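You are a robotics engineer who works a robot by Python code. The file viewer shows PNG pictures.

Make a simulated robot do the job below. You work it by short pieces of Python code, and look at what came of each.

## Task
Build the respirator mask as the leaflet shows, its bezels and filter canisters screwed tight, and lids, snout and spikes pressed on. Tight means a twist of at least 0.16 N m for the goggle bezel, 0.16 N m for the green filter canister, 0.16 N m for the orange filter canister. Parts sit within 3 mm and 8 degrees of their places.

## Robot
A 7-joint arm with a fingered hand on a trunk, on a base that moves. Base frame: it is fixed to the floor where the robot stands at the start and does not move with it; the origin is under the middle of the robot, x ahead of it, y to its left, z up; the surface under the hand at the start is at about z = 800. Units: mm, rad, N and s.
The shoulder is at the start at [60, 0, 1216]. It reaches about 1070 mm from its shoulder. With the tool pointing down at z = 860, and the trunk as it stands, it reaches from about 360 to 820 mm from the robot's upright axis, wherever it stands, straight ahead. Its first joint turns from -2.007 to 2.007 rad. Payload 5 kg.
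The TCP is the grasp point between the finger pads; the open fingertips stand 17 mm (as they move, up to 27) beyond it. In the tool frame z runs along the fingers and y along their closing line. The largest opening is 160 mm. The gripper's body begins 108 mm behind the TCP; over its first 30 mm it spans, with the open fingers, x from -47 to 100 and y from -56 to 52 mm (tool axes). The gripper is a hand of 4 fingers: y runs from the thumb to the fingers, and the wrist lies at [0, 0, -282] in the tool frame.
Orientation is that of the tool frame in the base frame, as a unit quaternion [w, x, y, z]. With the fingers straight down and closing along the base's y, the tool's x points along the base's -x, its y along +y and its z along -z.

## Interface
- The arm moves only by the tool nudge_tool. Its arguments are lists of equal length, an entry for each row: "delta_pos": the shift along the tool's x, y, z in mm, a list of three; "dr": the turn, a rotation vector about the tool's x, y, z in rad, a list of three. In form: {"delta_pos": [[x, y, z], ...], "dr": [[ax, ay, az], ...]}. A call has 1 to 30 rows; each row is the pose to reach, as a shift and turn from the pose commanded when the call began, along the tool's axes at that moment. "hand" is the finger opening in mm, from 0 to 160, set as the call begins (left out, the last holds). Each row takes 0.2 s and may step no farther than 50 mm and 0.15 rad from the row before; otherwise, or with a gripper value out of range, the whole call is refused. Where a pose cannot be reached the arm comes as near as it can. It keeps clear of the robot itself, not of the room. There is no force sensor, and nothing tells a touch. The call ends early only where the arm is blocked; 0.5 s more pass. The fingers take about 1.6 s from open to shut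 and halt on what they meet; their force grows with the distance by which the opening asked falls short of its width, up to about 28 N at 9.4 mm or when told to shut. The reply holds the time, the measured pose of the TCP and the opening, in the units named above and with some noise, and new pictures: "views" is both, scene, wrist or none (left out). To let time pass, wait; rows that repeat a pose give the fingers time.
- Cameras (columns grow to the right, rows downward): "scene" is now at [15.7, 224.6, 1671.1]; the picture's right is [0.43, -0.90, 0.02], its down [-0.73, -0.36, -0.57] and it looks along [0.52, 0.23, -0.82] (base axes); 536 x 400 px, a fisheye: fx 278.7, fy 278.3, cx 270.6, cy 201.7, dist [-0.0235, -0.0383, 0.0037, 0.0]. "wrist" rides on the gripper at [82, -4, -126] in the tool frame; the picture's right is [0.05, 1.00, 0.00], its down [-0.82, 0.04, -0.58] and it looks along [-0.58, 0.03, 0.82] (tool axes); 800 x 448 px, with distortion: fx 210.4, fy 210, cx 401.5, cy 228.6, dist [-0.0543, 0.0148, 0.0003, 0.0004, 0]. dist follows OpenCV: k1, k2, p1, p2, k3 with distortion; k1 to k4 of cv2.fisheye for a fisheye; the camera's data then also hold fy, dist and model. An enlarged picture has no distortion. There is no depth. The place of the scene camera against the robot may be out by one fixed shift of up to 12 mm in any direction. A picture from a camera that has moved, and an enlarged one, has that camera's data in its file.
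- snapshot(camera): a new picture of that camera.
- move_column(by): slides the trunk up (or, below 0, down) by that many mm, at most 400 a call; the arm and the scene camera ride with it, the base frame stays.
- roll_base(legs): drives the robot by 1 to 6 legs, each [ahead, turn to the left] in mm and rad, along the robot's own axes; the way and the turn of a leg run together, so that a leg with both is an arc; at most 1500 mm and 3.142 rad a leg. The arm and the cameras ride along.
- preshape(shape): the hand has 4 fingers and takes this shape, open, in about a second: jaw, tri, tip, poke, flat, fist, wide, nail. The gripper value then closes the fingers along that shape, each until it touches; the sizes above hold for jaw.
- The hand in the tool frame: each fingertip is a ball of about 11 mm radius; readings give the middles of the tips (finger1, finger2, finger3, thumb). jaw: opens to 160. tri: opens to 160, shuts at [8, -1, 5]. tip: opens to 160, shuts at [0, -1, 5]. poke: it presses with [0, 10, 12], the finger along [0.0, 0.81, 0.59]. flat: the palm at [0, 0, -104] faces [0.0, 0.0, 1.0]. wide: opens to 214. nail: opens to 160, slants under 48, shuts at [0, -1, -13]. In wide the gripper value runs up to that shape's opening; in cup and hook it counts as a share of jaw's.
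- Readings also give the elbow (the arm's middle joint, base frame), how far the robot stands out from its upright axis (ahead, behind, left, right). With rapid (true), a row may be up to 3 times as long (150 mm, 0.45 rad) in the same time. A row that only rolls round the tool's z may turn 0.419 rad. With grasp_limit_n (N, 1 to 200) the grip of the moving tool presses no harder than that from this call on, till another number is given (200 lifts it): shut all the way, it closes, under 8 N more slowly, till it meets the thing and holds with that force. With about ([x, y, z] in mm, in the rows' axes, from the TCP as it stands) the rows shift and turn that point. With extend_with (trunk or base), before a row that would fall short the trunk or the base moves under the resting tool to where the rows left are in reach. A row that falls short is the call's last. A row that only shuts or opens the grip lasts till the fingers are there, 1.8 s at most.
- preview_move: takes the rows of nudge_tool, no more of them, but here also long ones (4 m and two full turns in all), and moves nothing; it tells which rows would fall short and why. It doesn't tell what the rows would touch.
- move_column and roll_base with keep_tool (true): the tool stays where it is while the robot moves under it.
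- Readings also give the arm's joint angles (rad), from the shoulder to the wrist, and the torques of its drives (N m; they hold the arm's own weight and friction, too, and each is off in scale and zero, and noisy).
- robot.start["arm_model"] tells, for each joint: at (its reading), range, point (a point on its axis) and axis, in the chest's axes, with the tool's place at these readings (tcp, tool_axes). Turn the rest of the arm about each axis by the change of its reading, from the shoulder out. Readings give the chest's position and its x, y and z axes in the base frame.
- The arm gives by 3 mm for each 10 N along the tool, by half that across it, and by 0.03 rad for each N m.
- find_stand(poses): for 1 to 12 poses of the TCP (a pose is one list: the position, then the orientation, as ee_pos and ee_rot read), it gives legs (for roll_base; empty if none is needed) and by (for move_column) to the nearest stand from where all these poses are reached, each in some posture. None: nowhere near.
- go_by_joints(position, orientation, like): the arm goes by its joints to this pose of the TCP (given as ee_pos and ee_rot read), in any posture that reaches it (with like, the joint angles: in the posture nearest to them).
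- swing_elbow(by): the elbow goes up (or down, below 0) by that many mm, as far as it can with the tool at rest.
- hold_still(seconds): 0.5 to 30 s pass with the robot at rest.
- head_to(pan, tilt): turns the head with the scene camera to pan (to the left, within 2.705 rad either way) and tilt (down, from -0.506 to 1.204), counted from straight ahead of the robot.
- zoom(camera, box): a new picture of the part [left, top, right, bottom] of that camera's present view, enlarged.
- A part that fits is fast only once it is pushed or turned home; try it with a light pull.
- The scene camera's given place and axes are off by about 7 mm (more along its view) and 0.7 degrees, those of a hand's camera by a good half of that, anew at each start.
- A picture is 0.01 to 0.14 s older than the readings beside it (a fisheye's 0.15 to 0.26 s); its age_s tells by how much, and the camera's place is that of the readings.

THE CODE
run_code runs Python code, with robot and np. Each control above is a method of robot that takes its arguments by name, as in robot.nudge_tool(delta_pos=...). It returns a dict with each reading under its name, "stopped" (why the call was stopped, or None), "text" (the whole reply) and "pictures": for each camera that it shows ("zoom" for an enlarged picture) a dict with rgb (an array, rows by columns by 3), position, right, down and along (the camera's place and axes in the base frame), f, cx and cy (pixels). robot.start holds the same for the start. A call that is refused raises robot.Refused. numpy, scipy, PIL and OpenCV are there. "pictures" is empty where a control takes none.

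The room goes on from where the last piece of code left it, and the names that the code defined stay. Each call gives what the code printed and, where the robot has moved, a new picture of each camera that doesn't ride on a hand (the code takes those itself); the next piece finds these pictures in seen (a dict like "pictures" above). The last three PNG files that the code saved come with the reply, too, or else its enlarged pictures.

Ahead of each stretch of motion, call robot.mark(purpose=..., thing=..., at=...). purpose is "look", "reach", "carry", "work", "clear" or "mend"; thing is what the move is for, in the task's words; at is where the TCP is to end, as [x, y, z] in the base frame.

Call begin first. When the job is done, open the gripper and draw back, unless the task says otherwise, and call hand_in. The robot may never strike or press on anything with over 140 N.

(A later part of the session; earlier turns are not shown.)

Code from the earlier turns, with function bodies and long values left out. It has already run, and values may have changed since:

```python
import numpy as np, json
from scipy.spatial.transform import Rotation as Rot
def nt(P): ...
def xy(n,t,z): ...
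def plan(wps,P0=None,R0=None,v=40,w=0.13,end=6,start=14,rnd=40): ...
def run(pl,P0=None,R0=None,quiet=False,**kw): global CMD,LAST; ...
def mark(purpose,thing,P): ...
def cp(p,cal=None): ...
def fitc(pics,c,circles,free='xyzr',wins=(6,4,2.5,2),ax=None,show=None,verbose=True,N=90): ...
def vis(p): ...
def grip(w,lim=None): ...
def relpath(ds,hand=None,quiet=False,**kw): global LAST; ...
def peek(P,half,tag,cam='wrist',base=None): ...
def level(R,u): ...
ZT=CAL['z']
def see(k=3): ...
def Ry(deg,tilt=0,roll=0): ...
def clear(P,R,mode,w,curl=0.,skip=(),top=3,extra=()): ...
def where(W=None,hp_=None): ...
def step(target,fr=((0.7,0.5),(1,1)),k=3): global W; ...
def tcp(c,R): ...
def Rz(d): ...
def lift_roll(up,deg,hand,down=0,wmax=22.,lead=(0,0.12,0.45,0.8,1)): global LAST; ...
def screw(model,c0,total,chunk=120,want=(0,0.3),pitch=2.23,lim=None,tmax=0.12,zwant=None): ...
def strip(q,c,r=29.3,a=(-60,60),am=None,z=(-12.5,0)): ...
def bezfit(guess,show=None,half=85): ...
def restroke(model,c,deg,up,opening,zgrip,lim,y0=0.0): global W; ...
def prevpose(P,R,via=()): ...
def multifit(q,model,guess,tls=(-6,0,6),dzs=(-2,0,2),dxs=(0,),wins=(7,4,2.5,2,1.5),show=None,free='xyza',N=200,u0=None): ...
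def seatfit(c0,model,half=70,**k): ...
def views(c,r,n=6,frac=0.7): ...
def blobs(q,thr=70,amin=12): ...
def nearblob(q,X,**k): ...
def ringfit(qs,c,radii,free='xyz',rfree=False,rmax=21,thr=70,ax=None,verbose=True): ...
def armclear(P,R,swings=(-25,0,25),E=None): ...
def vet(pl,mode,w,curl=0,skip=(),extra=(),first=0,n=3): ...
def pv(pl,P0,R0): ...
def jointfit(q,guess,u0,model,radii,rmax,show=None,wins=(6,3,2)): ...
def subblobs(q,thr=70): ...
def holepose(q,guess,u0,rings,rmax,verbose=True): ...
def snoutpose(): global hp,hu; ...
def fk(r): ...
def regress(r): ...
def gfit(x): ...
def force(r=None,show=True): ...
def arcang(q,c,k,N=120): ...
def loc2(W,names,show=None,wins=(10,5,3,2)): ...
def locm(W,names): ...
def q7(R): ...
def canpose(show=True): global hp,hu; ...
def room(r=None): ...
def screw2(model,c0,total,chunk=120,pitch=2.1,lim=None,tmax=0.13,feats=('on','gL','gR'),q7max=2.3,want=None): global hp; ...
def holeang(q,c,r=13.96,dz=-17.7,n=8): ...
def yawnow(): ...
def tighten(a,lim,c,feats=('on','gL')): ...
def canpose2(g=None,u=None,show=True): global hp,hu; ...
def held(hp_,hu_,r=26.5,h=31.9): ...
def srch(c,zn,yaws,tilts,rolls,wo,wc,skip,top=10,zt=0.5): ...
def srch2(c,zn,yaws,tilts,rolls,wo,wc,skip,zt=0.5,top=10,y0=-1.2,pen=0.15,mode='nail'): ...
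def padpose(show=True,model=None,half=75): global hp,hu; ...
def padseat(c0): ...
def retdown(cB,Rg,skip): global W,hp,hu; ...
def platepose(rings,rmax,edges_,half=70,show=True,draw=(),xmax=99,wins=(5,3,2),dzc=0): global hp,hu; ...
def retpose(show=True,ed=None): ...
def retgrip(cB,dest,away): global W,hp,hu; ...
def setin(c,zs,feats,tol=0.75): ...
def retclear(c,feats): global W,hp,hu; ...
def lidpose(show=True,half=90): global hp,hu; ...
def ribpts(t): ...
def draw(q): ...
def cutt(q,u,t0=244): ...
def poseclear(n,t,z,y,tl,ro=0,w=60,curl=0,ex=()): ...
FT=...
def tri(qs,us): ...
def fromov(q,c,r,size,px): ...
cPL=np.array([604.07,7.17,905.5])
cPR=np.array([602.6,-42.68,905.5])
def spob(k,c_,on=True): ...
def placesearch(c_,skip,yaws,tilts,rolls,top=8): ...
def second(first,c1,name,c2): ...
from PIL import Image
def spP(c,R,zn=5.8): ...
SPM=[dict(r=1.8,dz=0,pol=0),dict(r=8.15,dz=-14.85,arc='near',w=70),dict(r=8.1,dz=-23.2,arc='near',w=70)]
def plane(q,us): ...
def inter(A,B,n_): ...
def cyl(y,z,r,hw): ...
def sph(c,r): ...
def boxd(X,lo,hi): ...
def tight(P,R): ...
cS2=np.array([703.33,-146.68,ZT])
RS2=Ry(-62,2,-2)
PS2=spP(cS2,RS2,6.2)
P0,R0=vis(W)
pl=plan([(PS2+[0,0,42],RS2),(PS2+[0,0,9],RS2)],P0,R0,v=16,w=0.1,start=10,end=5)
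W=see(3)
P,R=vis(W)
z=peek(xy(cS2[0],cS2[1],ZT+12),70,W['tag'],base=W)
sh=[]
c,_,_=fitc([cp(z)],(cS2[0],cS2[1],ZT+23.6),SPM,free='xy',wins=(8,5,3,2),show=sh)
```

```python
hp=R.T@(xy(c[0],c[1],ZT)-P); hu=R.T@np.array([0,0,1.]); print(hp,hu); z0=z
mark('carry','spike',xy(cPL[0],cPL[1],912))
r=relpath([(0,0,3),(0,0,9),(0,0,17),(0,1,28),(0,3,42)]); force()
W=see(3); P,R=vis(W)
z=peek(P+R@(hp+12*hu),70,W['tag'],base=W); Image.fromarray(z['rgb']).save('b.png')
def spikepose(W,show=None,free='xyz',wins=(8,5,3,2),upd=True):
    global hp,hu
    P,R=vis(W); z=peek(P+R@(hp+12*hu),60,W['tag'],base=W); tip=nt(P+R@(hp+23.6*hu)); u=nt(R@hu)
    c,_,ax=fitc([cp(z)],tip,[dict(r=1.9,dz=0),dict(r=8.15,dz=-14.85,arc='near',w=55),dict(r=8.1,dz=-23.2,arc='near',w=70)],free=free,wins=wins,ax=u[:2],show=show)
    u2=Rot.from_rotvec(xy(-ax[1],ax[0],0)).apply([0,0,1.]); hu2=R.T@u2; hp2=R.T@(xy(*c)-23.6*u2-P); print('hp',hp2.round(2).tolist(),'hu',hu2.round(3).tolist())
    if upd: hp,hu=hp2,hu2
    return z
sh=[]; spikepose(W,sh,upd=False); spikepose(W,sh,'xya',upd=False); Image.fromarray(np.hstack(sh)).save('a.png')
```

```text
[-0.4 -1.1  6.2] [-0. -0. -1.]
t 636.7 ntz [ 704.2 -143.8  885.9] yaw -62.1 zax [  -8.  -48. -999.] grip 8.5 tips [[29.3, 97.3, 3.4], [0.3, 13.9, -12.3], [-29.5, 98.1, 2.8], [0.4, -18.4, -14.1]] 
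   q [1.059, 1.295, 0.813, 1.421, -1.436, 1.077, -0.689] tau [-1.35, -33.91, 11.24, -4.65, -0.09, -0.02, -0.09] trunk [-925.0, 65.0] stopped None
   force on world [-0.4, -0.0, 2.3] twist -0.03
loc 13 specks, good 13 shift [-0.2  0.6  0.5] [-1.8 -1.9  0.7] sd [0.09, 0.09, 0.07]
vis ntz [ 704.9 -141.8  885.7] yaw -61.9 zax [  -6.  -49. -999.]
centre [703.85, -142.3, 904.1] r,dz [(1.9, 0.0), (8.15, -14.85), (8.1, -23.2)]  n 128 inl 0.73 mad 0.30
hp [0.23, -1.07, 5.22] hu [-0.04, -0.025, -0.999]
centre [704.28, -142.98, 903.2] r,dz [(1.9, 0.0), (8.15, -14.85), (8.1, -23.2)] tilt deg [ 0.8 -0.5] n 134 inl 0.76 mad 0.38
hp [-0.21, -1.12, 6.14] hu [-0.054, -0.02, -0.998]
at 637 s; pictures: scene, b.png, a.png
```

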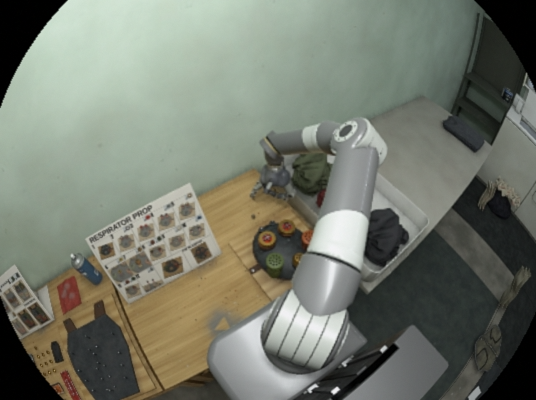

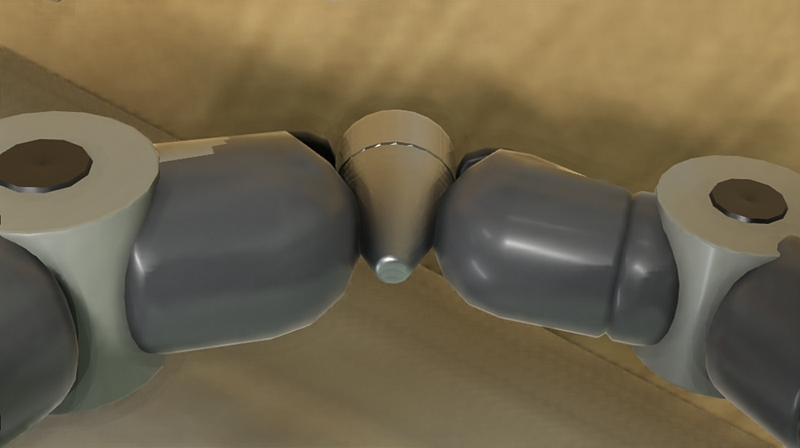

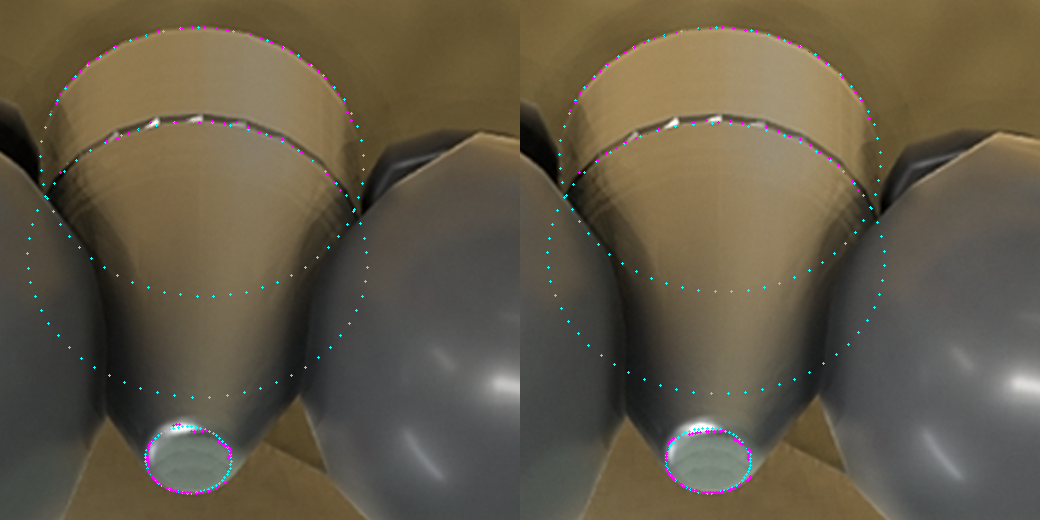

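```python
hp=np.array([-0.3,-1.1,6.15]); hu=np.array([-0.044,-0.022,-0.9988]); hu/=np.linalg.norm(hu)
spob('s2',cS2,False)
RL=level(Ry(-14,2,-2),hu); P0,R0=vis(W)
A=tcp((cPL[0],cPL[1],925.5),RL)
pl=plan([(xy(690,-110,950),Ry(-52,2,-2)),(xy(625,-12,968),RL),(A+[0,0,22],RL),(A,RL)],P0,R0,v=32,w=0.11,start=12,end=5,rnd=30)
ex=[('held',hp+4*hu,9)]
m=vet(pl,'nail',8,1,extra=ex); ok=pv(pl,P0,R0); print([float(tight(P_,R_)[0]) for P_,R_ in pl[:5]])
print(clear(tcp((cPL[0],cPL[1],905.5),RL),RL,'nail',8,1,skip=('pL','pLp'),top=5))
if ok and m>4:
    r=run(pl,P0,R0); W=see(3); loc2(W,FT); print(where())
    Image.fromarray(W['rgb']).save('a.png')
    z=peek(xy(cPL[0],cPL[1],920),90,W['tag'],base=W); Image.fromarray(z['rgb']).save('b.png')
```

```text
14 rows [(('held/pLp', 6.9), 13), (('held/pLp', 11.5), 12), (('held/pLp', 19.7), 11)] arm/leaflet 208.8
every row is in reach
[31.0, 45.8, 68.3, 85.1, 96.1]
[('thumb/pRp', 8.8), ('thumb/gR', 9.3), ('thumbnail/dome', 11.8), ('thumb/dome', 12.1), ('thumb/pR', 13.2)]
t 639.9 ntz [606.    6.3 933. ] yaw -14.4 zax [  30.  -27. -999.] grip 8.5 tips [[29.3, 97.3, 3.4], [0.3, 13.9, -12.3], [-29.7, 98.4, 4.3], [0.4, -18.4, -14.1]] 
   q [1.182, 1.058, 0.904, 2.054, -1.602, 0.904, -0.967] tau [-0.96, -25.69, 10.75, -2.47, -0.06, -0.01, -0.1] trunk [-925.0, 65.0] stopped None
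loc 21 specks, good 21 shift [ 0.3 -0.4 -0.6] [-0.3  1.6  1. ] sd [0.1, 0.08, 0.09]
vis ntz [605.8   7.  932.5] yaw -14.2 zax [  31.  -27. -999.]
loc2 [('gL', 45), ('gL', 44), ('gR', 54), ('gR', 45)] inl 0.84 shift [-0.1  0.1  0.1] [-0.2  0.1  0. ]
vis ntz [605.7   7.  932.7] yaw -14.2 zax [  31.  -27. -999.]
[605.9   5.7 926.5]
at 640 s; pictures: scene, a.png, b.png
```

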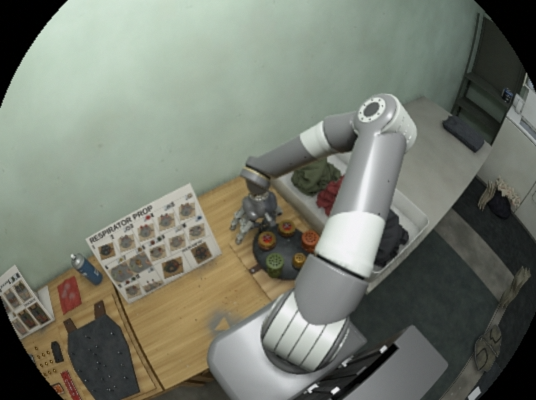

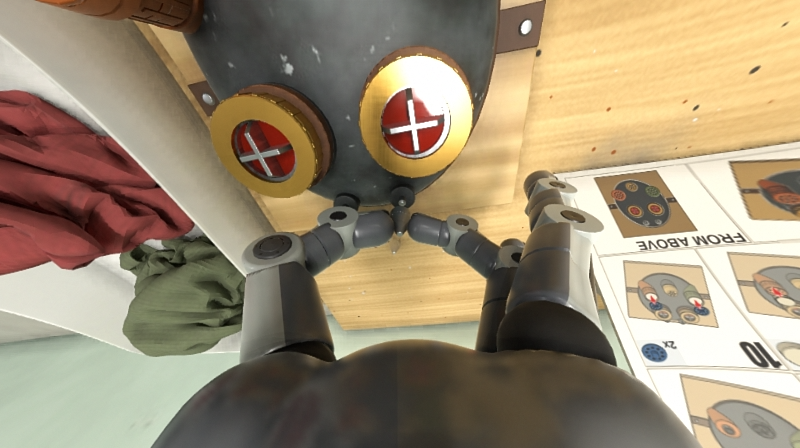

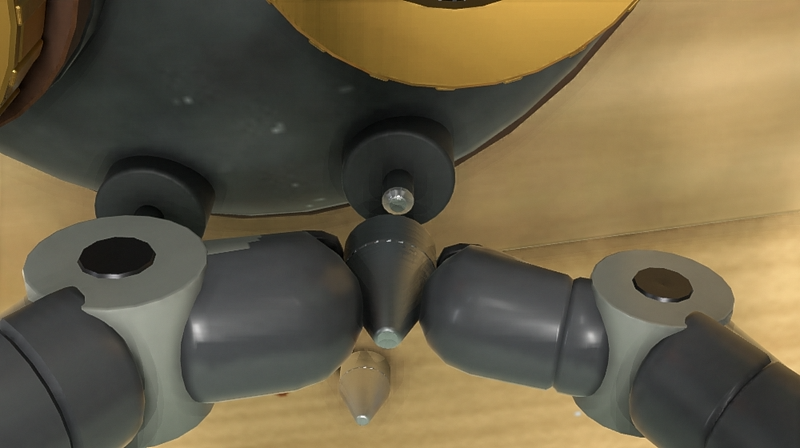

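```python
PINM=[dict(r=2.95,dz=-1.3),dict(r=10.7,dz=-8.05,arc=[(70,290)])]
def pinfit(W,c_,show=None):
    z=peek(xy(c_[0],c_[1],912),67,W['tag'],base=W); q=cp(z)
    a,_,_=fitc([q],(c_[0],c_[1],913.55),PINM[:1],free='xy',wins=(6,4,2.5,2),show=show)
    b,_,_=fitc([q],(c_[0],c_[1],913.55),PINM[1:],free='xyr',wins=(6,4,2.5,2),show=show)
    return a,b
sh=[]; a,b=pinfit(W,cPL,sh); spikepose(W,sh,'xy',upd=False)
Image.fromarray(np.hstack(sh)).save('a.png')
```

```text
centre [604.27, 7.24, 913.55] r,dz [(2.95, -1.3)]  n 90 inl 1.00 mad 0.27
centre [603.97, 7.13, 913.55] r,dz [(10.52, -8.05)]  n 41 inl 0.90 mad 0.20
centre [606.15, 5.54, 950.14] r,dz [(1.9, 0.0), (8.15, -14.85), (8.1, -23.2)]  n 100 inl 0.73 mad 0.48
hp [-0.4, -1.1, 6.15] hu [-0.044, -0.022, -0.999]
at 640 s; pictures: a.png
```

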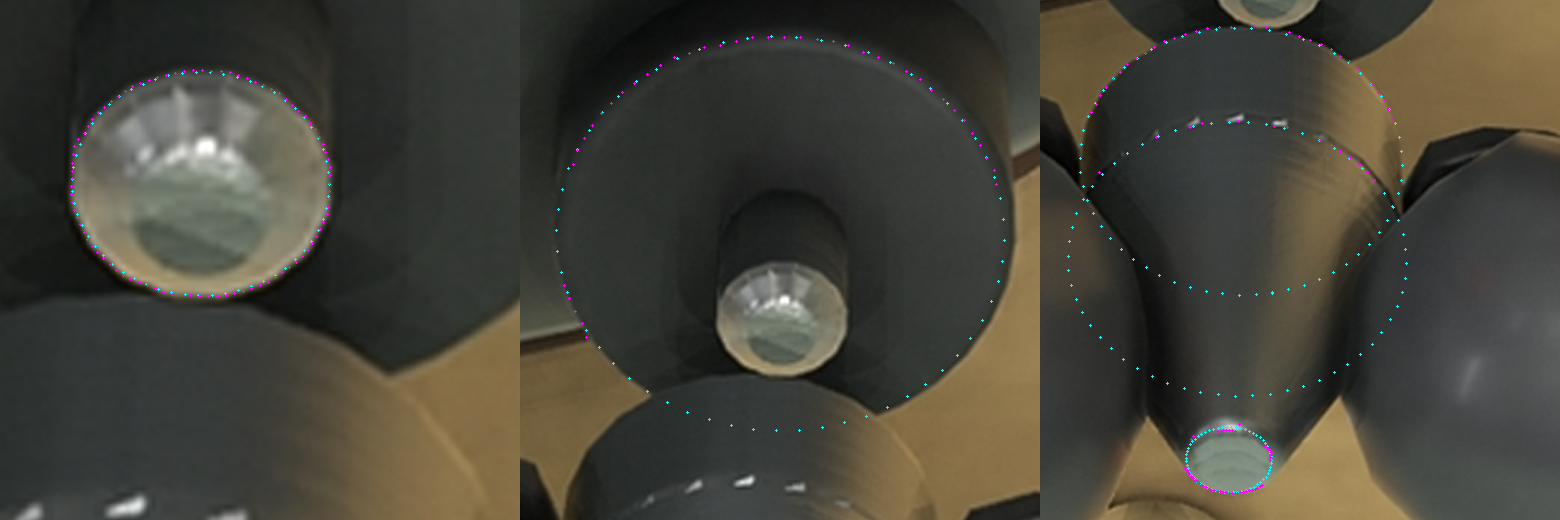

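```python
cPL=np.array([604.2,7.2,905.5]); hp=np.array([-0.35,-1.1,6.15])
mark('carry','spike',tcp(cPL,RL))
off=step((cPL[0],cPL[1],915.8),fr=((0.6,0.5),(0.85,0.85),(0.85,1))); loc2(W,FT); print(where()-cPL); force()
z=peek(xy(cPL[0],cPL[1],918),70,W['tag'],base=W); Image.fromarray(z['rgb']).save('b.png')
```

```text
t 640.7 ntz [600.5   8.2 921.4] yaw -14.4 zax [  30.  -27. -999.] grip 8.5 tips [[29.3, 97.3, 3.4], [0.3, 13.9, -12.3], [-29.7, 98.4, 4.3], [0.4, -18.4, -14.1]] 
   q [1.171, 1.073, 0.881, 2.056, -1.627, 0.887, -0.937] tau [-1.39, -26.22, 10.72, -1.87, -0.18, -0.14, -0.04] trunk [-925.0, 65.0] stopped None
loc 24 specks, good 24 shift [ 0.4 -0.6 -0.8] [-1.5  0.5  0.9] sd [0.08, 0.08, 0.08]
vis ntz [602.4   8.5 921.3] yaw -14.3 zax [  30.  -27. -999.]
   held point [602.69, 7.21, 915.2] off [-1.51, 0.01, -0.6]
loc2 [('gL', 45), ('gL', 44), ('gR', 57), ('gR', 47)] inl 0.83 shift [-0.   0.1  0. ] [-0.1  0.1 -0. ]
vis ntz [602.4   8.6 921.3] yaw -14.3 zax [  30.  -27. -999.]
[-1.5  0.   9.7]
   force on world [-0.1, -0.0, 1.6] twist -0.01
at 641 s; pictures: scene, b.png
```

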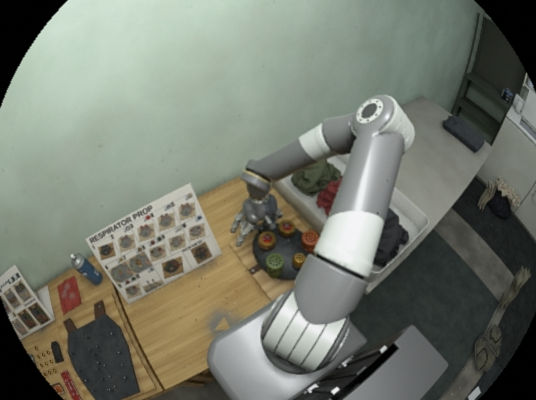

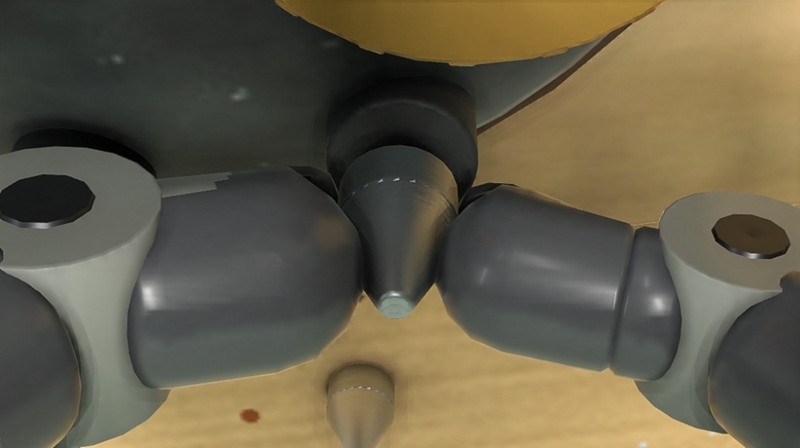

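```python
r=relpath([(1.15,0,-0.6)]); W=see(3); loc2(W,FT); print(where()-cPL); force()
```

```text
t 641.4 ntz [602.9   8.7 921.3] yaw -14.4 zax [  30.  -27. -999.] grip 8.5 tips [[29.3, 97.3, 3.4], [0.3, 13.9, -12.3], [-29.7, 98.4, 4.3], [0.4, -18.4, -14.1]] 
   q [1.168, 1.073, 0.881, 2.053, -1.625, 0.887, -0.939] tau [-1.27, -25.37, 10.53, -2.52, -0.2, -0.12, -0.09] trunk [-925.0, 65.0] stopped None
loc 19 specks, good 17 shift [-0.1 -1.6  1.8] [ 0.3 -0.6  0.8] sd [0.12, 0.08, 0.1]
vis ntz [604.    8.8 921.3] yaw -14.3 zax [  30.  -27. -999.]
loc2 [('gL', 50), ('gL', 45), ('gR', 57), ('gR', 47)] inl 0.87 shift [-0.1  0.1  0. ] [-0.1  0.1  0.1]
vis ntz [603.9   8.8 921.3] yaw -14.3 zax [  30.  -27. -999.]
[-0.1  0.3  9.7]
   force on world [0.1, -0.4, 0.5] twist -0.03
at 641 s; pictures: scene, 2005_zoom.png, 2006_zoom.png, 2007_zoom.png
```

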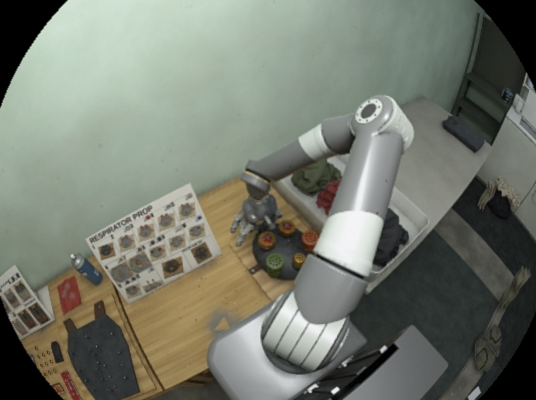

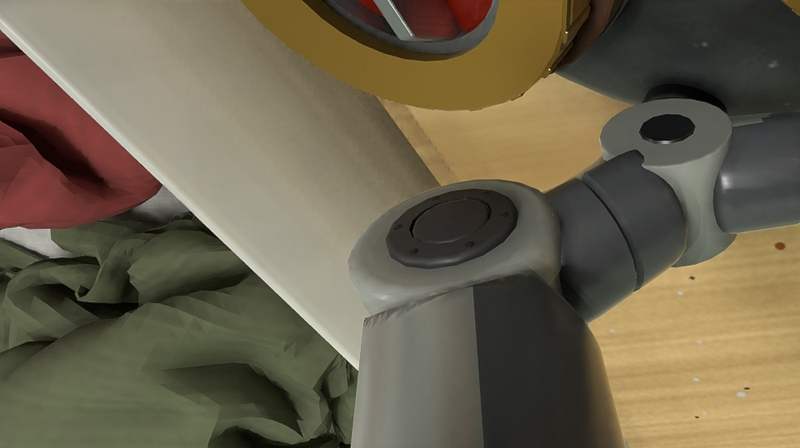

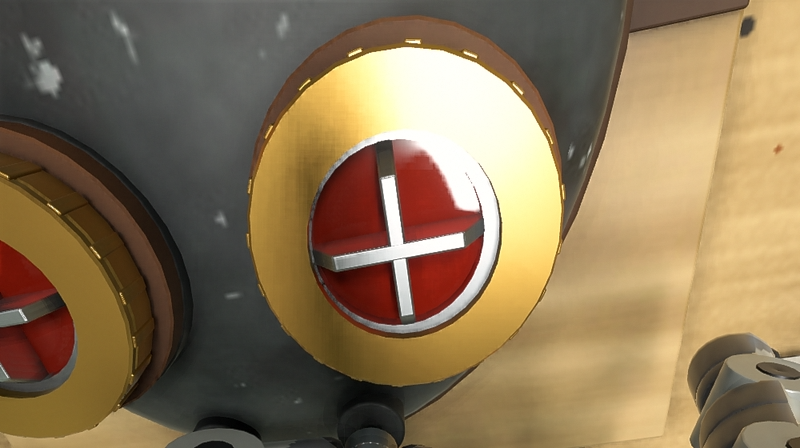

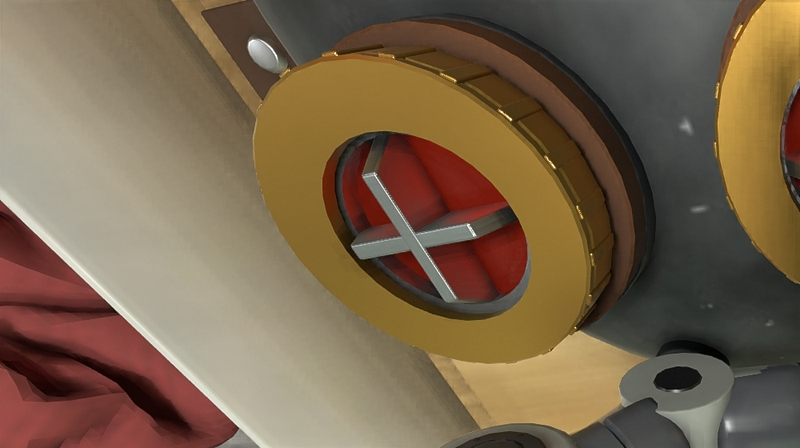

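```python
mark('work','spike',tcp(cPL,RL))
r=relpath([(0,-0.1,-2),(0,-0.2,-4),(0,-0.2,-6),(0,-0.2,-8)]); force()
W=see(3); loc2(W,FT); print(where()-cPL)
sh=[]; z=spikepose(W,sh,'xy',upd=False); spikepose(W,sh,'xya',upd=False); Image.fromarray(z['rgb']).save('b.png'); Image.fromarray(np.hstack(sh)).save('a.png')
```

```text
t 642.5 ntz [604.2   7.7 913.8] yaw -14.4 zax [  30.  -27. -999.] grip 8.5 tips [[29.3, 97.3, 3.4], [0.3, 13.9, -12.3], [-29.7, 98.4, 4.3], [0.4, -18.4, -14.1]] 
   q [1.166, 1.094, 0.876, 2.044, -1.644, 0.888, -0.93] tau [-0.87, -25.98, 10.46, -2.01, -0.2, -0.11, -0.04] trunk [-925.0, 65.0] stopped None
   force on world [-0.1, -0.5, 0.7] twist 0.00
loc 22 specks, good 22 shift [-0.8 -0.7  0.2] [ 0.1 -0.2  0.9] sd [0.09, 0.07, 0.09]
vis ntz [604.5   8.2 913.7] yaw -14.3 zax [  30.  -26. -999.]
loc2 [('gL', 48), ('gL', 43), ('gR', 56), ('gR', 47)] inl 0.82 shift [-0.  0. -0.] [-0.   0.1  0. ]
vis ntz [604.5   8.2 913.7] yaw -14.3 zax [  30.  -26. -999.]
[ 0.6 -0.3  2.1]
centre [604.93, 6.76, 931.15] r,dz [(1.9, 0.0), (8.15, -14.85), (8.1, -23.2)]  n 102 inl 0.72 mad 0.36
hp [-0.36, -1.08, 6.15] hu [-0.044, -0.022, -0.999]
centre [605.13, 6.92, 931.15] r,dz [(1.9, 0.0), (8.15, -14.85), (8.1, -23.2)] tilt deg [1.  0.1] n 129 inl 0.64 mad 0.52
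hp [-0.3, -1.12, 6.15] hu [-0.053, -0.012, -0.999]
at 643 s; pictures: scene, b.png, a.png
```

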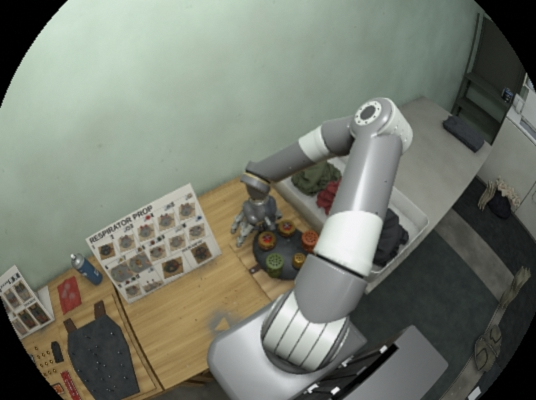

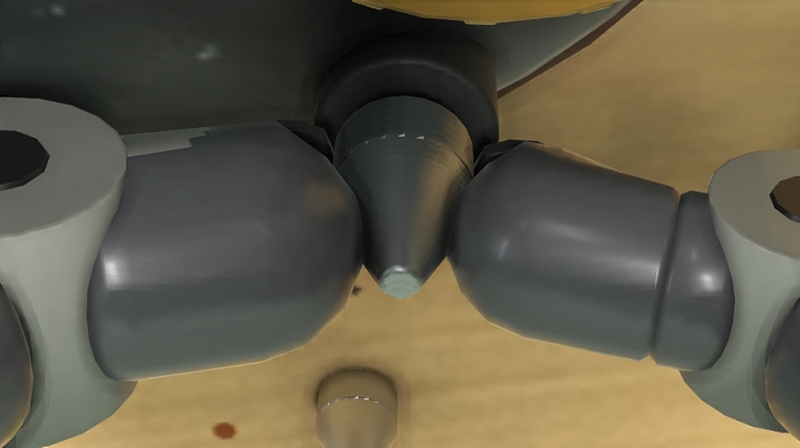

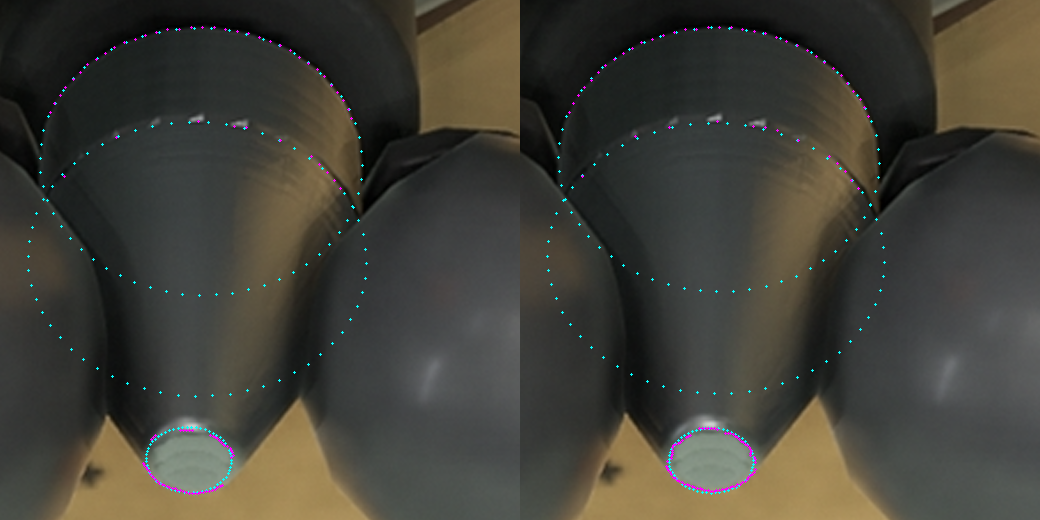

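```python
r=relpath([(-0.4,0.2,-1.5),(-0.5,0.3,-3),(-0.5,0.3,-4.5),(-0.5,0.3,-6),(-0.5,0.3,-7.5),(-0.5,0.3,-8.2)],hand=0,grasp_limit_n=16); force()
W=see(3); loc2(W,FT); print(where()-cPL)
sh=[]; z=spikepose(W,sh,'xyz',upd=False); Image.fromarray(z['rgb']).save('b.png'); Image.fromarray(np.hstack(sh)).save('a.png')
```

```text
t 643.8 ntz [605.    8.8 911. ] yaw -14.2 zax [  35.  -30. -999.] grip 8.4 tips [[29.8, 95.5, 4.0], [0.3, 13.9, -12.3], [-29.9, 95.6, 3.9], [0.6, -17.5, -14.5]] 
   q [1.157, 1.1, 0.866, 2.042, -1.656, 0.88, -0.916] tau [-1.68, -20.5, 7.22, -0.97, -0.1, -0.35, -0.04] trunk [-925.0, 65.0] stopped None
   force on world [1.1, 0.5, -12.8] twist 0.00
loc 21 specks, good 21 shift [ 1.4 -0.2  0.1] [-0.3  0.7 -1.7] sd [0.08, 0.07, 0.08]
vis ntz [604.6   8.4 910. ] yaw -14.2 zax [  33.  -29. -999.]
loc2 [('gL', 48), ('gL', 45), ('gR', 57), ('gR', 47)] inl 0.82 shift [-0.  0. -0.] [-0.1  0.1  0. ]
vis ntz [604.6   8.4 910. ] yaw -14.2 zax [  33.  -29. -999.]
[ 0.7 -0.2 -1.6]
centre [604.82, 6.93, 928.19] r,dz [(1.9, 0.0), (8.15, -14.85), (8.1, -23.2)]  n 93 inl 0.67 mad 0.55
hp [-0.21, -1.2, 5.48] hu [-0.044, -0.022, -0.999]
at 644 s; pictures: scene, b.png, a.png
```

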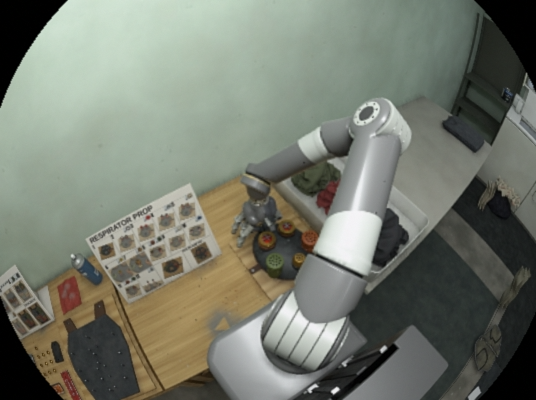

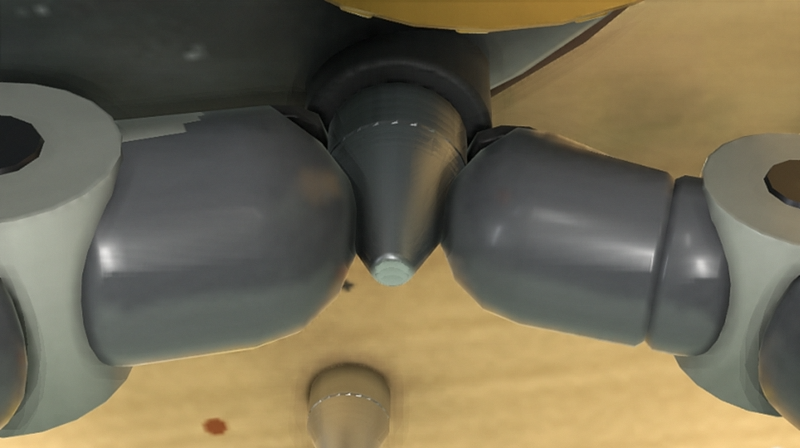

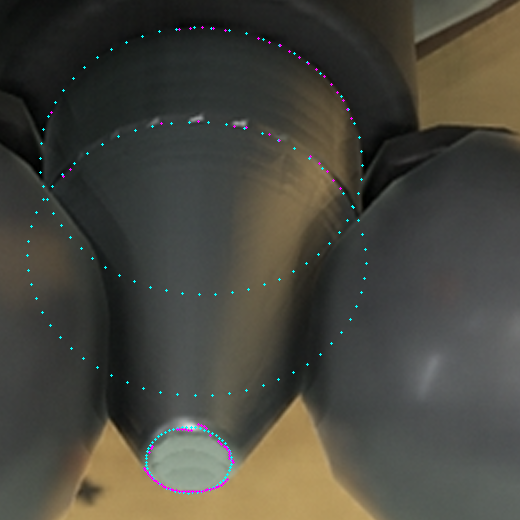

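```python
r=relpath([(-0.2,0,-1.2),(-0.3,0,-2.3)]); F,_=force()
W=see(3); loc2(W,FT); print(where()-cPL)
sh=[]; z=spikepose(W,sh,'xyz',upd=False); Image.fromarray(z['rgb']).save('b.png')
```

```text
t 644.3 ntz [604.9   8.9 910.7] yaw -14.4 zax [  36.  -28. -999.] grip 8.6 tips [[29.8, 95.5, 4.0], [0.3, 13.9, -12.3], [-29.9, 95.6, 3.9], [0.6, -17.5, -14.5]] 
   q [1.157, 1.098, 0.866, 2.044, -1.66, 0.876, -0.913] tau [-0.77, -19.16, 5.36, 0.27, 0.14, 0.2, -0.09] trunk [-925.0, 65.0] stopped None
   force on world [-1.4, 0.3, -15.3] twist -0.05
loc 21 specks, good 21 shift [-0.1 -0.7 -0.9] [0.3 0.6 0.2] sd [0.08, 0.07, 0.08]
vis ntz [604.7   8.4 909.8] yaw -14.2 zax [  36.  -31. -999.]
loc2 [('gL', 50), ('gL', 44), ('gR', 57), ('gR', 47)] inl 0.82 shift [-0. -0. -0.] [-0.3  0.1 -0.1]
vis ntz [604.6   8.4 909.7] yaw -14.2 zax [  36.  -31. -999.]
[ 0.7 -0.2 -1.9]
centre [604.8, 6.96, 928.14] r,dz [(1.9, 0.0), (8.15, -14.85), (8.1, -23.2)]  n 101 inl 0.59 mad 0.58
hp [-0.23, -1.18, 5.24] hu [-0.044, -0.022, -0.999]
at 644 s; pictures: scene, b.png
```

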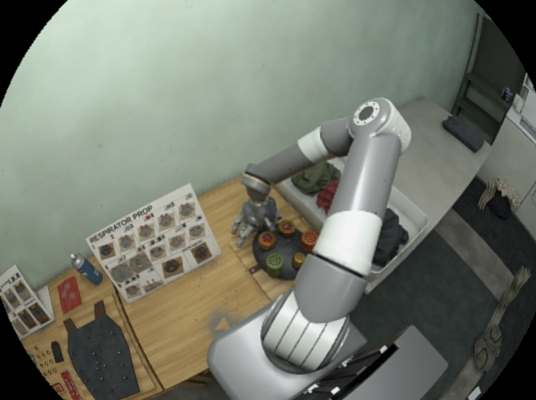

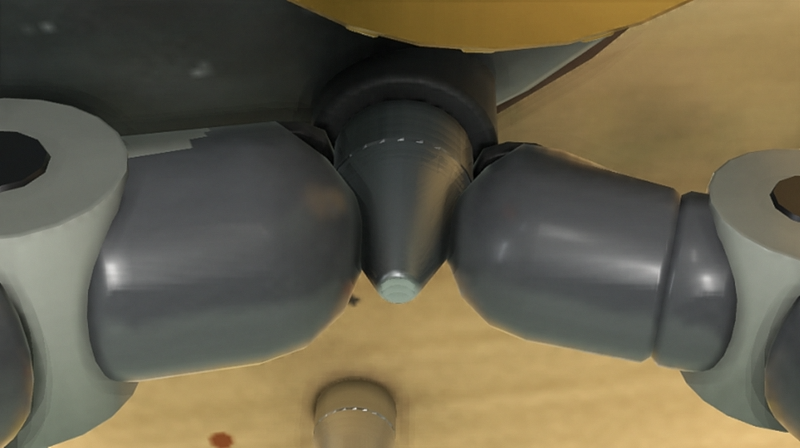

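```python
r=relpath([(0.1,0,3),(0.2,0,6),(0.2,0,8.2)],hand=0,grasp_limit_n=10); F,_=force()
W=see(3); loc2(W,FT); print(where()-cPL)
sh=[]; z=spikepose(W,sh,'xyz',upd=False); Image.fromarray(z['rgb']).save('b.png'); Image.fromarray(np.hstack(sh)).save('a.png')
```

```text
t 645.3 ntz [604.1   6.9 912.8] yaw -14.3 zax [  34.  -28. -999.] grip 7.0 tips [[29.8, 95.5, 4.0], [0.2, 13.4, -10.8], [-30.2, 93.4, 3.9], [0.6, -17.5, -14.5]] 
   q [1.159, 1.094, 0.867, 2.044, -1.648, 0.878, -0.923] tau [-0.28, -25.71, 9.49, -1.56, -0.05, 0.47, -0.03] trunk [-925.0, 65.0] stopped None
   force on world [-2.2, -1.1, 1.0] twist 0.01
loc 20 specks, good 20 shift [-0.8  0.2  0.9] [-0.7  0.1  3.1] sd [0.08, 0.07, 0.08]
vis ntz [604.8   8.  910.9] yaw -14.2 zax [  33.  -28. -999.]
loc2 [('gL', 49), ('gL', 43), ('gR', 57), ('gR', 47)] inl 0.84 shift [-0.  0. -0.] [-0.1  0.   0. ]
vis ntz [604.8   8.  910.9] yaw -14.2 zax [  33.  -28. -999.]
[ 0.9 -0.5 -0.7]
centre [605.29, 6.88, 928.19] r,dz [(1.9, 0.0), (8.15, -14.85), (8.1, -23.2)]  n 94 inl 0.66 mad 0.49
hp [-0.37, -0.81, 6.37] hu [-0.044, -0.022, -0.999]
at 645 s; pictures: scene, b.png, a.png
```

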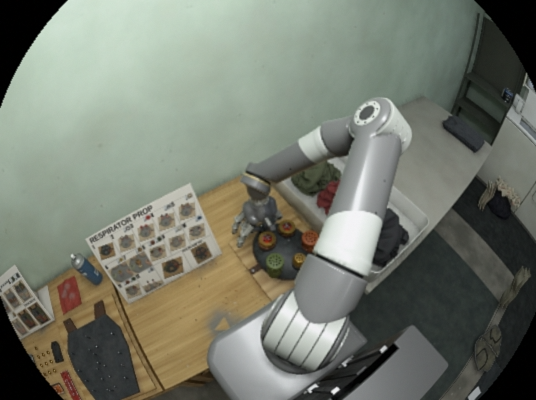

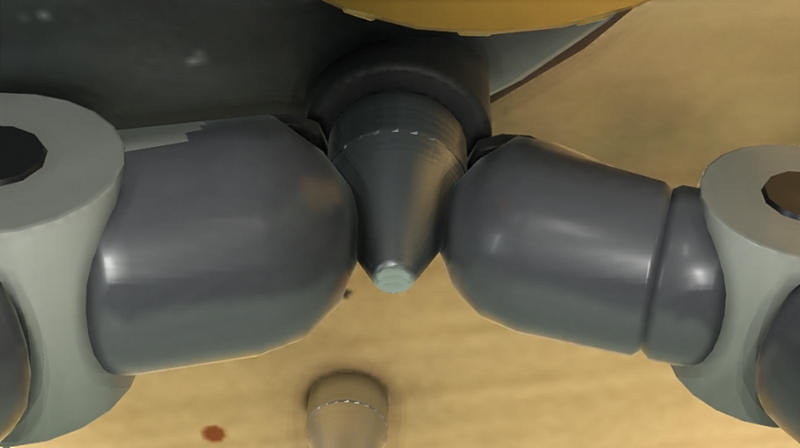

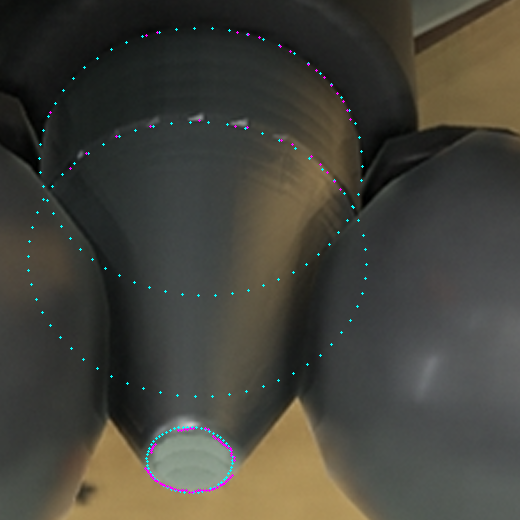

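```python
zA=z; WA=W
r=relpath([(-0.5,0.3,1.2),(-0.6,0.3,2.3)]); F,_=force()
W=see(3); loc2(W,FT); print(where()-cPL)
sh=[]; z=spikepose(W,sh,'xyz',upd=False); Image.fromarray(z['rgb']).save('b.png'); Image.fromarray(np.hstack(sh)).save('a.png')
```

```text
t 645.9 ntz [603.9   7.2 913.2] yaw -14.3 zax [  36.  -28. -999.] grip 6.6 tips [[29.8, 95.5, 4.0], [0.2, 13.4, -10.8], [-30.2, 93.4, 3.9], [0.3, -16.8, -13.1]] 
   q [1.161, 1.093, 0.867, 2.047, -1.649, 0.876, -0.92] tau [-0.45, -26.48, 9.25, 0.0, 0.57, 1.21, -0.03] trunk [-925.0, 65.0] stopped None
   force on world [-6.0, 0.2, 5.2] twist 0.01
loc 22 specks, good 22 shift [-0.9  0.2  0.7] [-0.7 -0.2  3.2] sd [0.09, 0.07, 0.09]
vis ntz [604.7   8.3 911.3] yaw -14.2 zax [  34.  -28. -999.]
loc2 [('gL', 48), ('gL', 43), ('gR', 57), ('gR', 47)] inl 0.84 shift [-0.   0.   0.1] [-0.1  0.  -0. ]
vis ntz [604.6   8.3 911.3] yaw -14.2 zax [  34.  -28. -999.]
[ 0.7 -0.3 -0.3]
centre [605.19, 6.88, 928.34] r,dz [(1.9, 0.0), (8.15, -14.85), (8.1, -23.2)]  n 93 inl 0.68 mad 0.51
hp [-0.51, -1.01, 6.66] hu [-0.044, -0.022, -0.999]
at 646 s; pictures: scene, b.png, a.png
```

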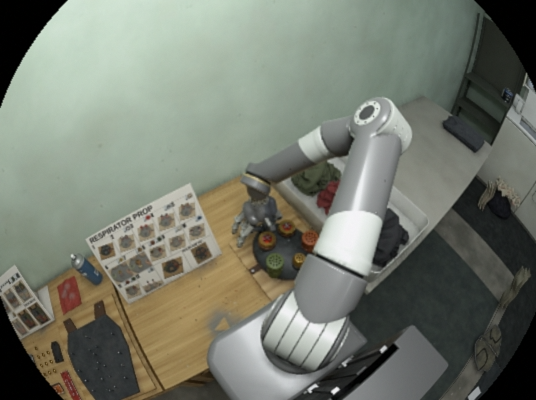

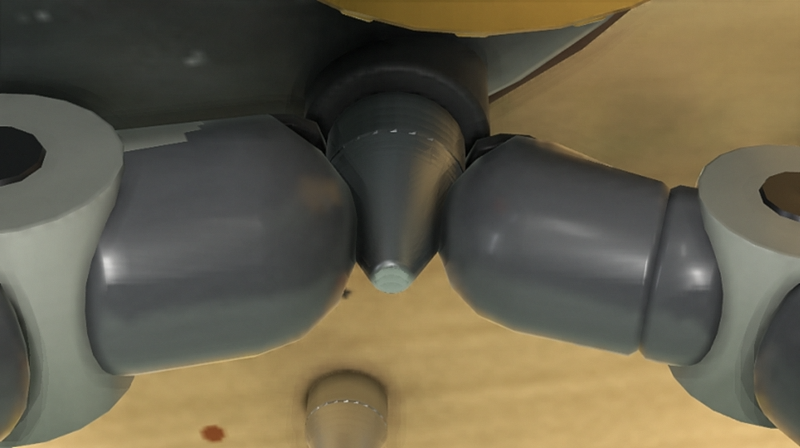

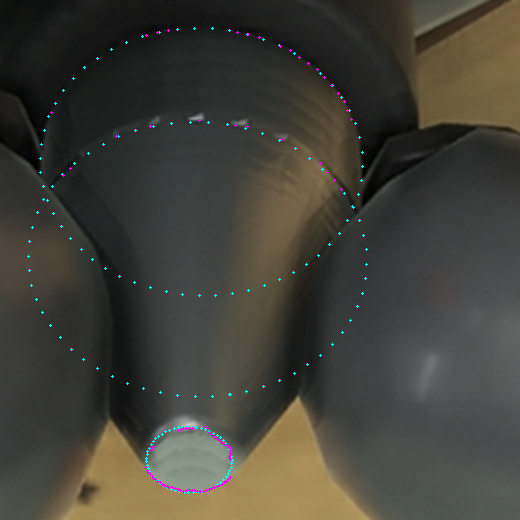

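```python
r=relpath([(0.8,0,0.8)]); F,_=force()
W=see(3); loc2(W,FT); print(where()-cPL)
sh=[]; z=spikepose(W,sh,'xyz',upd=False); Image.fromarray(z['rgb']).save('b.png')
```

```text
t 646.2 ntz [604.2   8.  911.8] yaw -14.3 zax [  34.  -28. -999.] grip 6.1 tips [[29.8, 95.5, 4.0], [0.2, 13.4, -10.8], [-30.2, 93.4, 3.9], [0.3, -16.8, -13.1]] 
   q [1.159, 1.093, 0.867, 2.046, -1.648, 0.878, -0.922] tau [-1.07, -27.49, 11.17, -1.22, 0.24, 0.55, -0.1] trunk [-925.0, 65.0] stopped None
   force on world [-3.3, 0.3, 7.3] twist -0.05
loc 20 specks, good 20 shift [-0.2 -0.6 -0.3] [ 1.3 -2.1  1.2] sd [0.09, 0.07, 0.09]
vis ntz [604.7   8.3 911.6] yaw -14.2 zax [  33.  -28. -999.]
loc2 [('gL', 49), ('gL', 43), ('gR', 57), ('gR', 47)] inl 0.83 shift [-0.   0.  -0.1] [-0.1  0.1 -0. ]
vis ntz [604.7   8.4 911.5] yaw -14.2 zax [  32.  -28. -999.]
[ 0.7 -0.2 -0.1]
centre [605.29, 6.87, 928.13] r,dz [(1.9, 0.0), (8.15, -14.85), (8.1, -23.2)]  n 95 inl 0.65 mad 0.50
hp [-0.58, -1.08, 7.0] hu [-0.044, -0.022, -0.999]
at 646 s; pictures: scene, b.png
```

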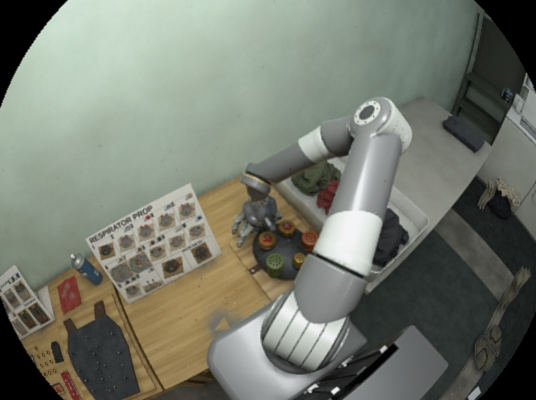

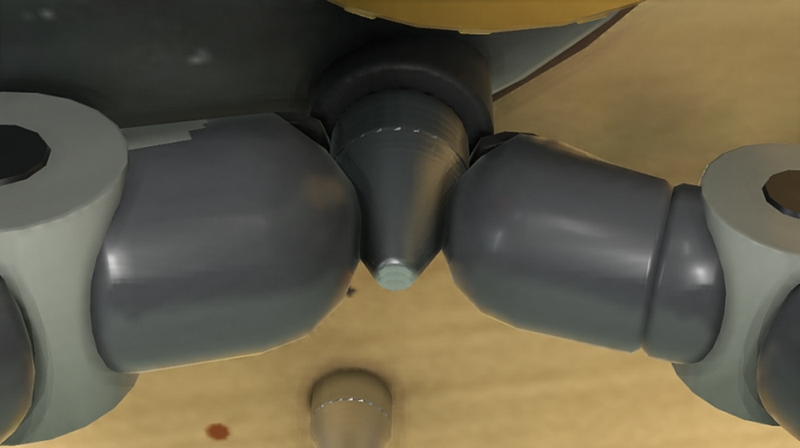

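```python
spob('spL',cPL)
placesearch((cPR[0],cPR[1],905.0),('pR','pRp'),range(-30,-17,2),[-9,-7,-5],[0,2],top=12)
P0,R0=vis(W); skL=tuple('spL_%d'%i for i in range(4))
print([clear(P0+[0,0,h],R0,'nail',20,cu,skip=skL+('pL','pLp'),top=2) for h,cu in ((0,0.5),(0,0),(10,0),(25,0))])
mark('clear','spike',P0+[0,0,38])
r=relpath([(0,0,-1),(0,0,-1),(0,0,2),(0,0,10),(0,0,23),(0,0,38)],hand=20,grasp_limit_n=200); force()
W=see(3); loc2(W,FT)
z=peek(xy(cPL[0],cPL[1],917),60,W['tag'],base=W); Image.fromarray(z['rgb']).save('b.png')
SP2=[dict(r=1.9,dz=0),dict(r=8.15,dz=-14.85,arc='near',w=70),dict(r=8.1,dz=-23.2,arc='near',w=70)]
sh=[]; fitc([cp(z)],(cPL[0],cPL[1],929.1),SP2,free='xy',wins=(8,5,3,2),show=sh); fitc([cp(z)],(cPL[0],cPL[1],929.1),SP2,free='z',wins=(8,5,3,2),show=sh)
Image.fromarray(np.hstack(sh)).save('a.png')
```

```text
(-26, -9, 0, [('thumb/gRb', 6.0), ('thumb/gRb', 5.8)])
   (-24, -9, 2, [('thumb/gRb', 6.8), ('finger/spL_2', 6.1)])
   (-26, -7, 0, [('thumb/gRb', 5.2), ('thumb/gRb', 5.1)])
   (-24, -7, 2, [('thumb/gRb', 6.1), ('finger/spL_2', 5.4)])
   (-24, -9, 0, [('finger/spL_2', 6.0), ('finger/spL_2', 5.3)])
   (-26, -5, 0, [('thumb/gRb', 4.5), ('thumb/gRb', 4.3)])
   (-24, -5, 2, [('thumb/gRb', 5.4), ('finger/spL_2', 4.7)])
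   (-26, -9, 2, [('thumb/gRb', 5.5), ('thumb/gRb', 5.4)])
   (-24, -7, 0, [('finger/spL_2', 5.4), ('finger/spL_2', 4.6)])
   (-24, -5, 0, [('finger/spL_2', 4.7), ('finger/spL_2', 3.9)])
   (-26, -7, 2, [('thumb/gRb', 4.8), ('thumb/gRb', 4.6)])
   (-28, -9, 0, [('thumb/gRb', 4.7), ('thumb/gRb', 4.4)])
[[('thumb/pRp', 6.8), ('thumb/gR', 8.1)], [('thumb/pRp', 6.8), ('thumb/gR', 8.1)], [('thumb/gR', 11.3), ('thumb/gRb', 15.5)], [('thumb/gR', 17.3), ('thumb/gRb', 25.5)]]
t 647.8 ntz [602.9   9.3 951.2] yaw -14.2 zax [  35.  -30. -999.] grip 19.2 tips [[30.0, 124.1, -14.0], [0.0, 20.7, -10.5], [-29.9, 123.0, -13.1], [-0.1, -23.1, -14.2]] 
   q [1.203, 1.021, 0.937, 2.082, -1.576, 0.918, -0.976] tau [-0.74, -24.84, 10.52, -2.45, -0.03, -0.05, -0.09] trunk [-925.0, 65.0] stopped None
   force on world [-0.6, -0.0, 1.0] twist -0.03
loc 27 specks, good 27 shift [ 0.8 -0.5  0.7] [-0.1 -0.4  1.2] sd [0.09, 0.07, 0.08]
vis ntz [602.4  10.8 951. ] yaw -14.2 zax [  34.  -30. -999.]
loc2 [('gL', 45), ('gL', 44), ('gR', 55), ('gR', 45)] inl 0.81 shift [-0.   0.  -0.1] [-0.1  0.1  0.1]
vis ntz [602.4  10.8 950.9] yaw -14.2 zax [  34.  -30. -999.]
centre [604.26, 6.89, 929.1] r,dz [(1.9, 0.0), (8.15, -14.85), (8.1, -23.2)]  n 112 inl 0.69 mad 0.56
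centre [604.2, 7.2, 929.67] r,dz [(1.9, 0.0), (8.15, -14.85), (8.1, -23.2)]  n 91 inl 0.40 mad 1.06
at 648 s; pictures: scene, b.png, a.png
```

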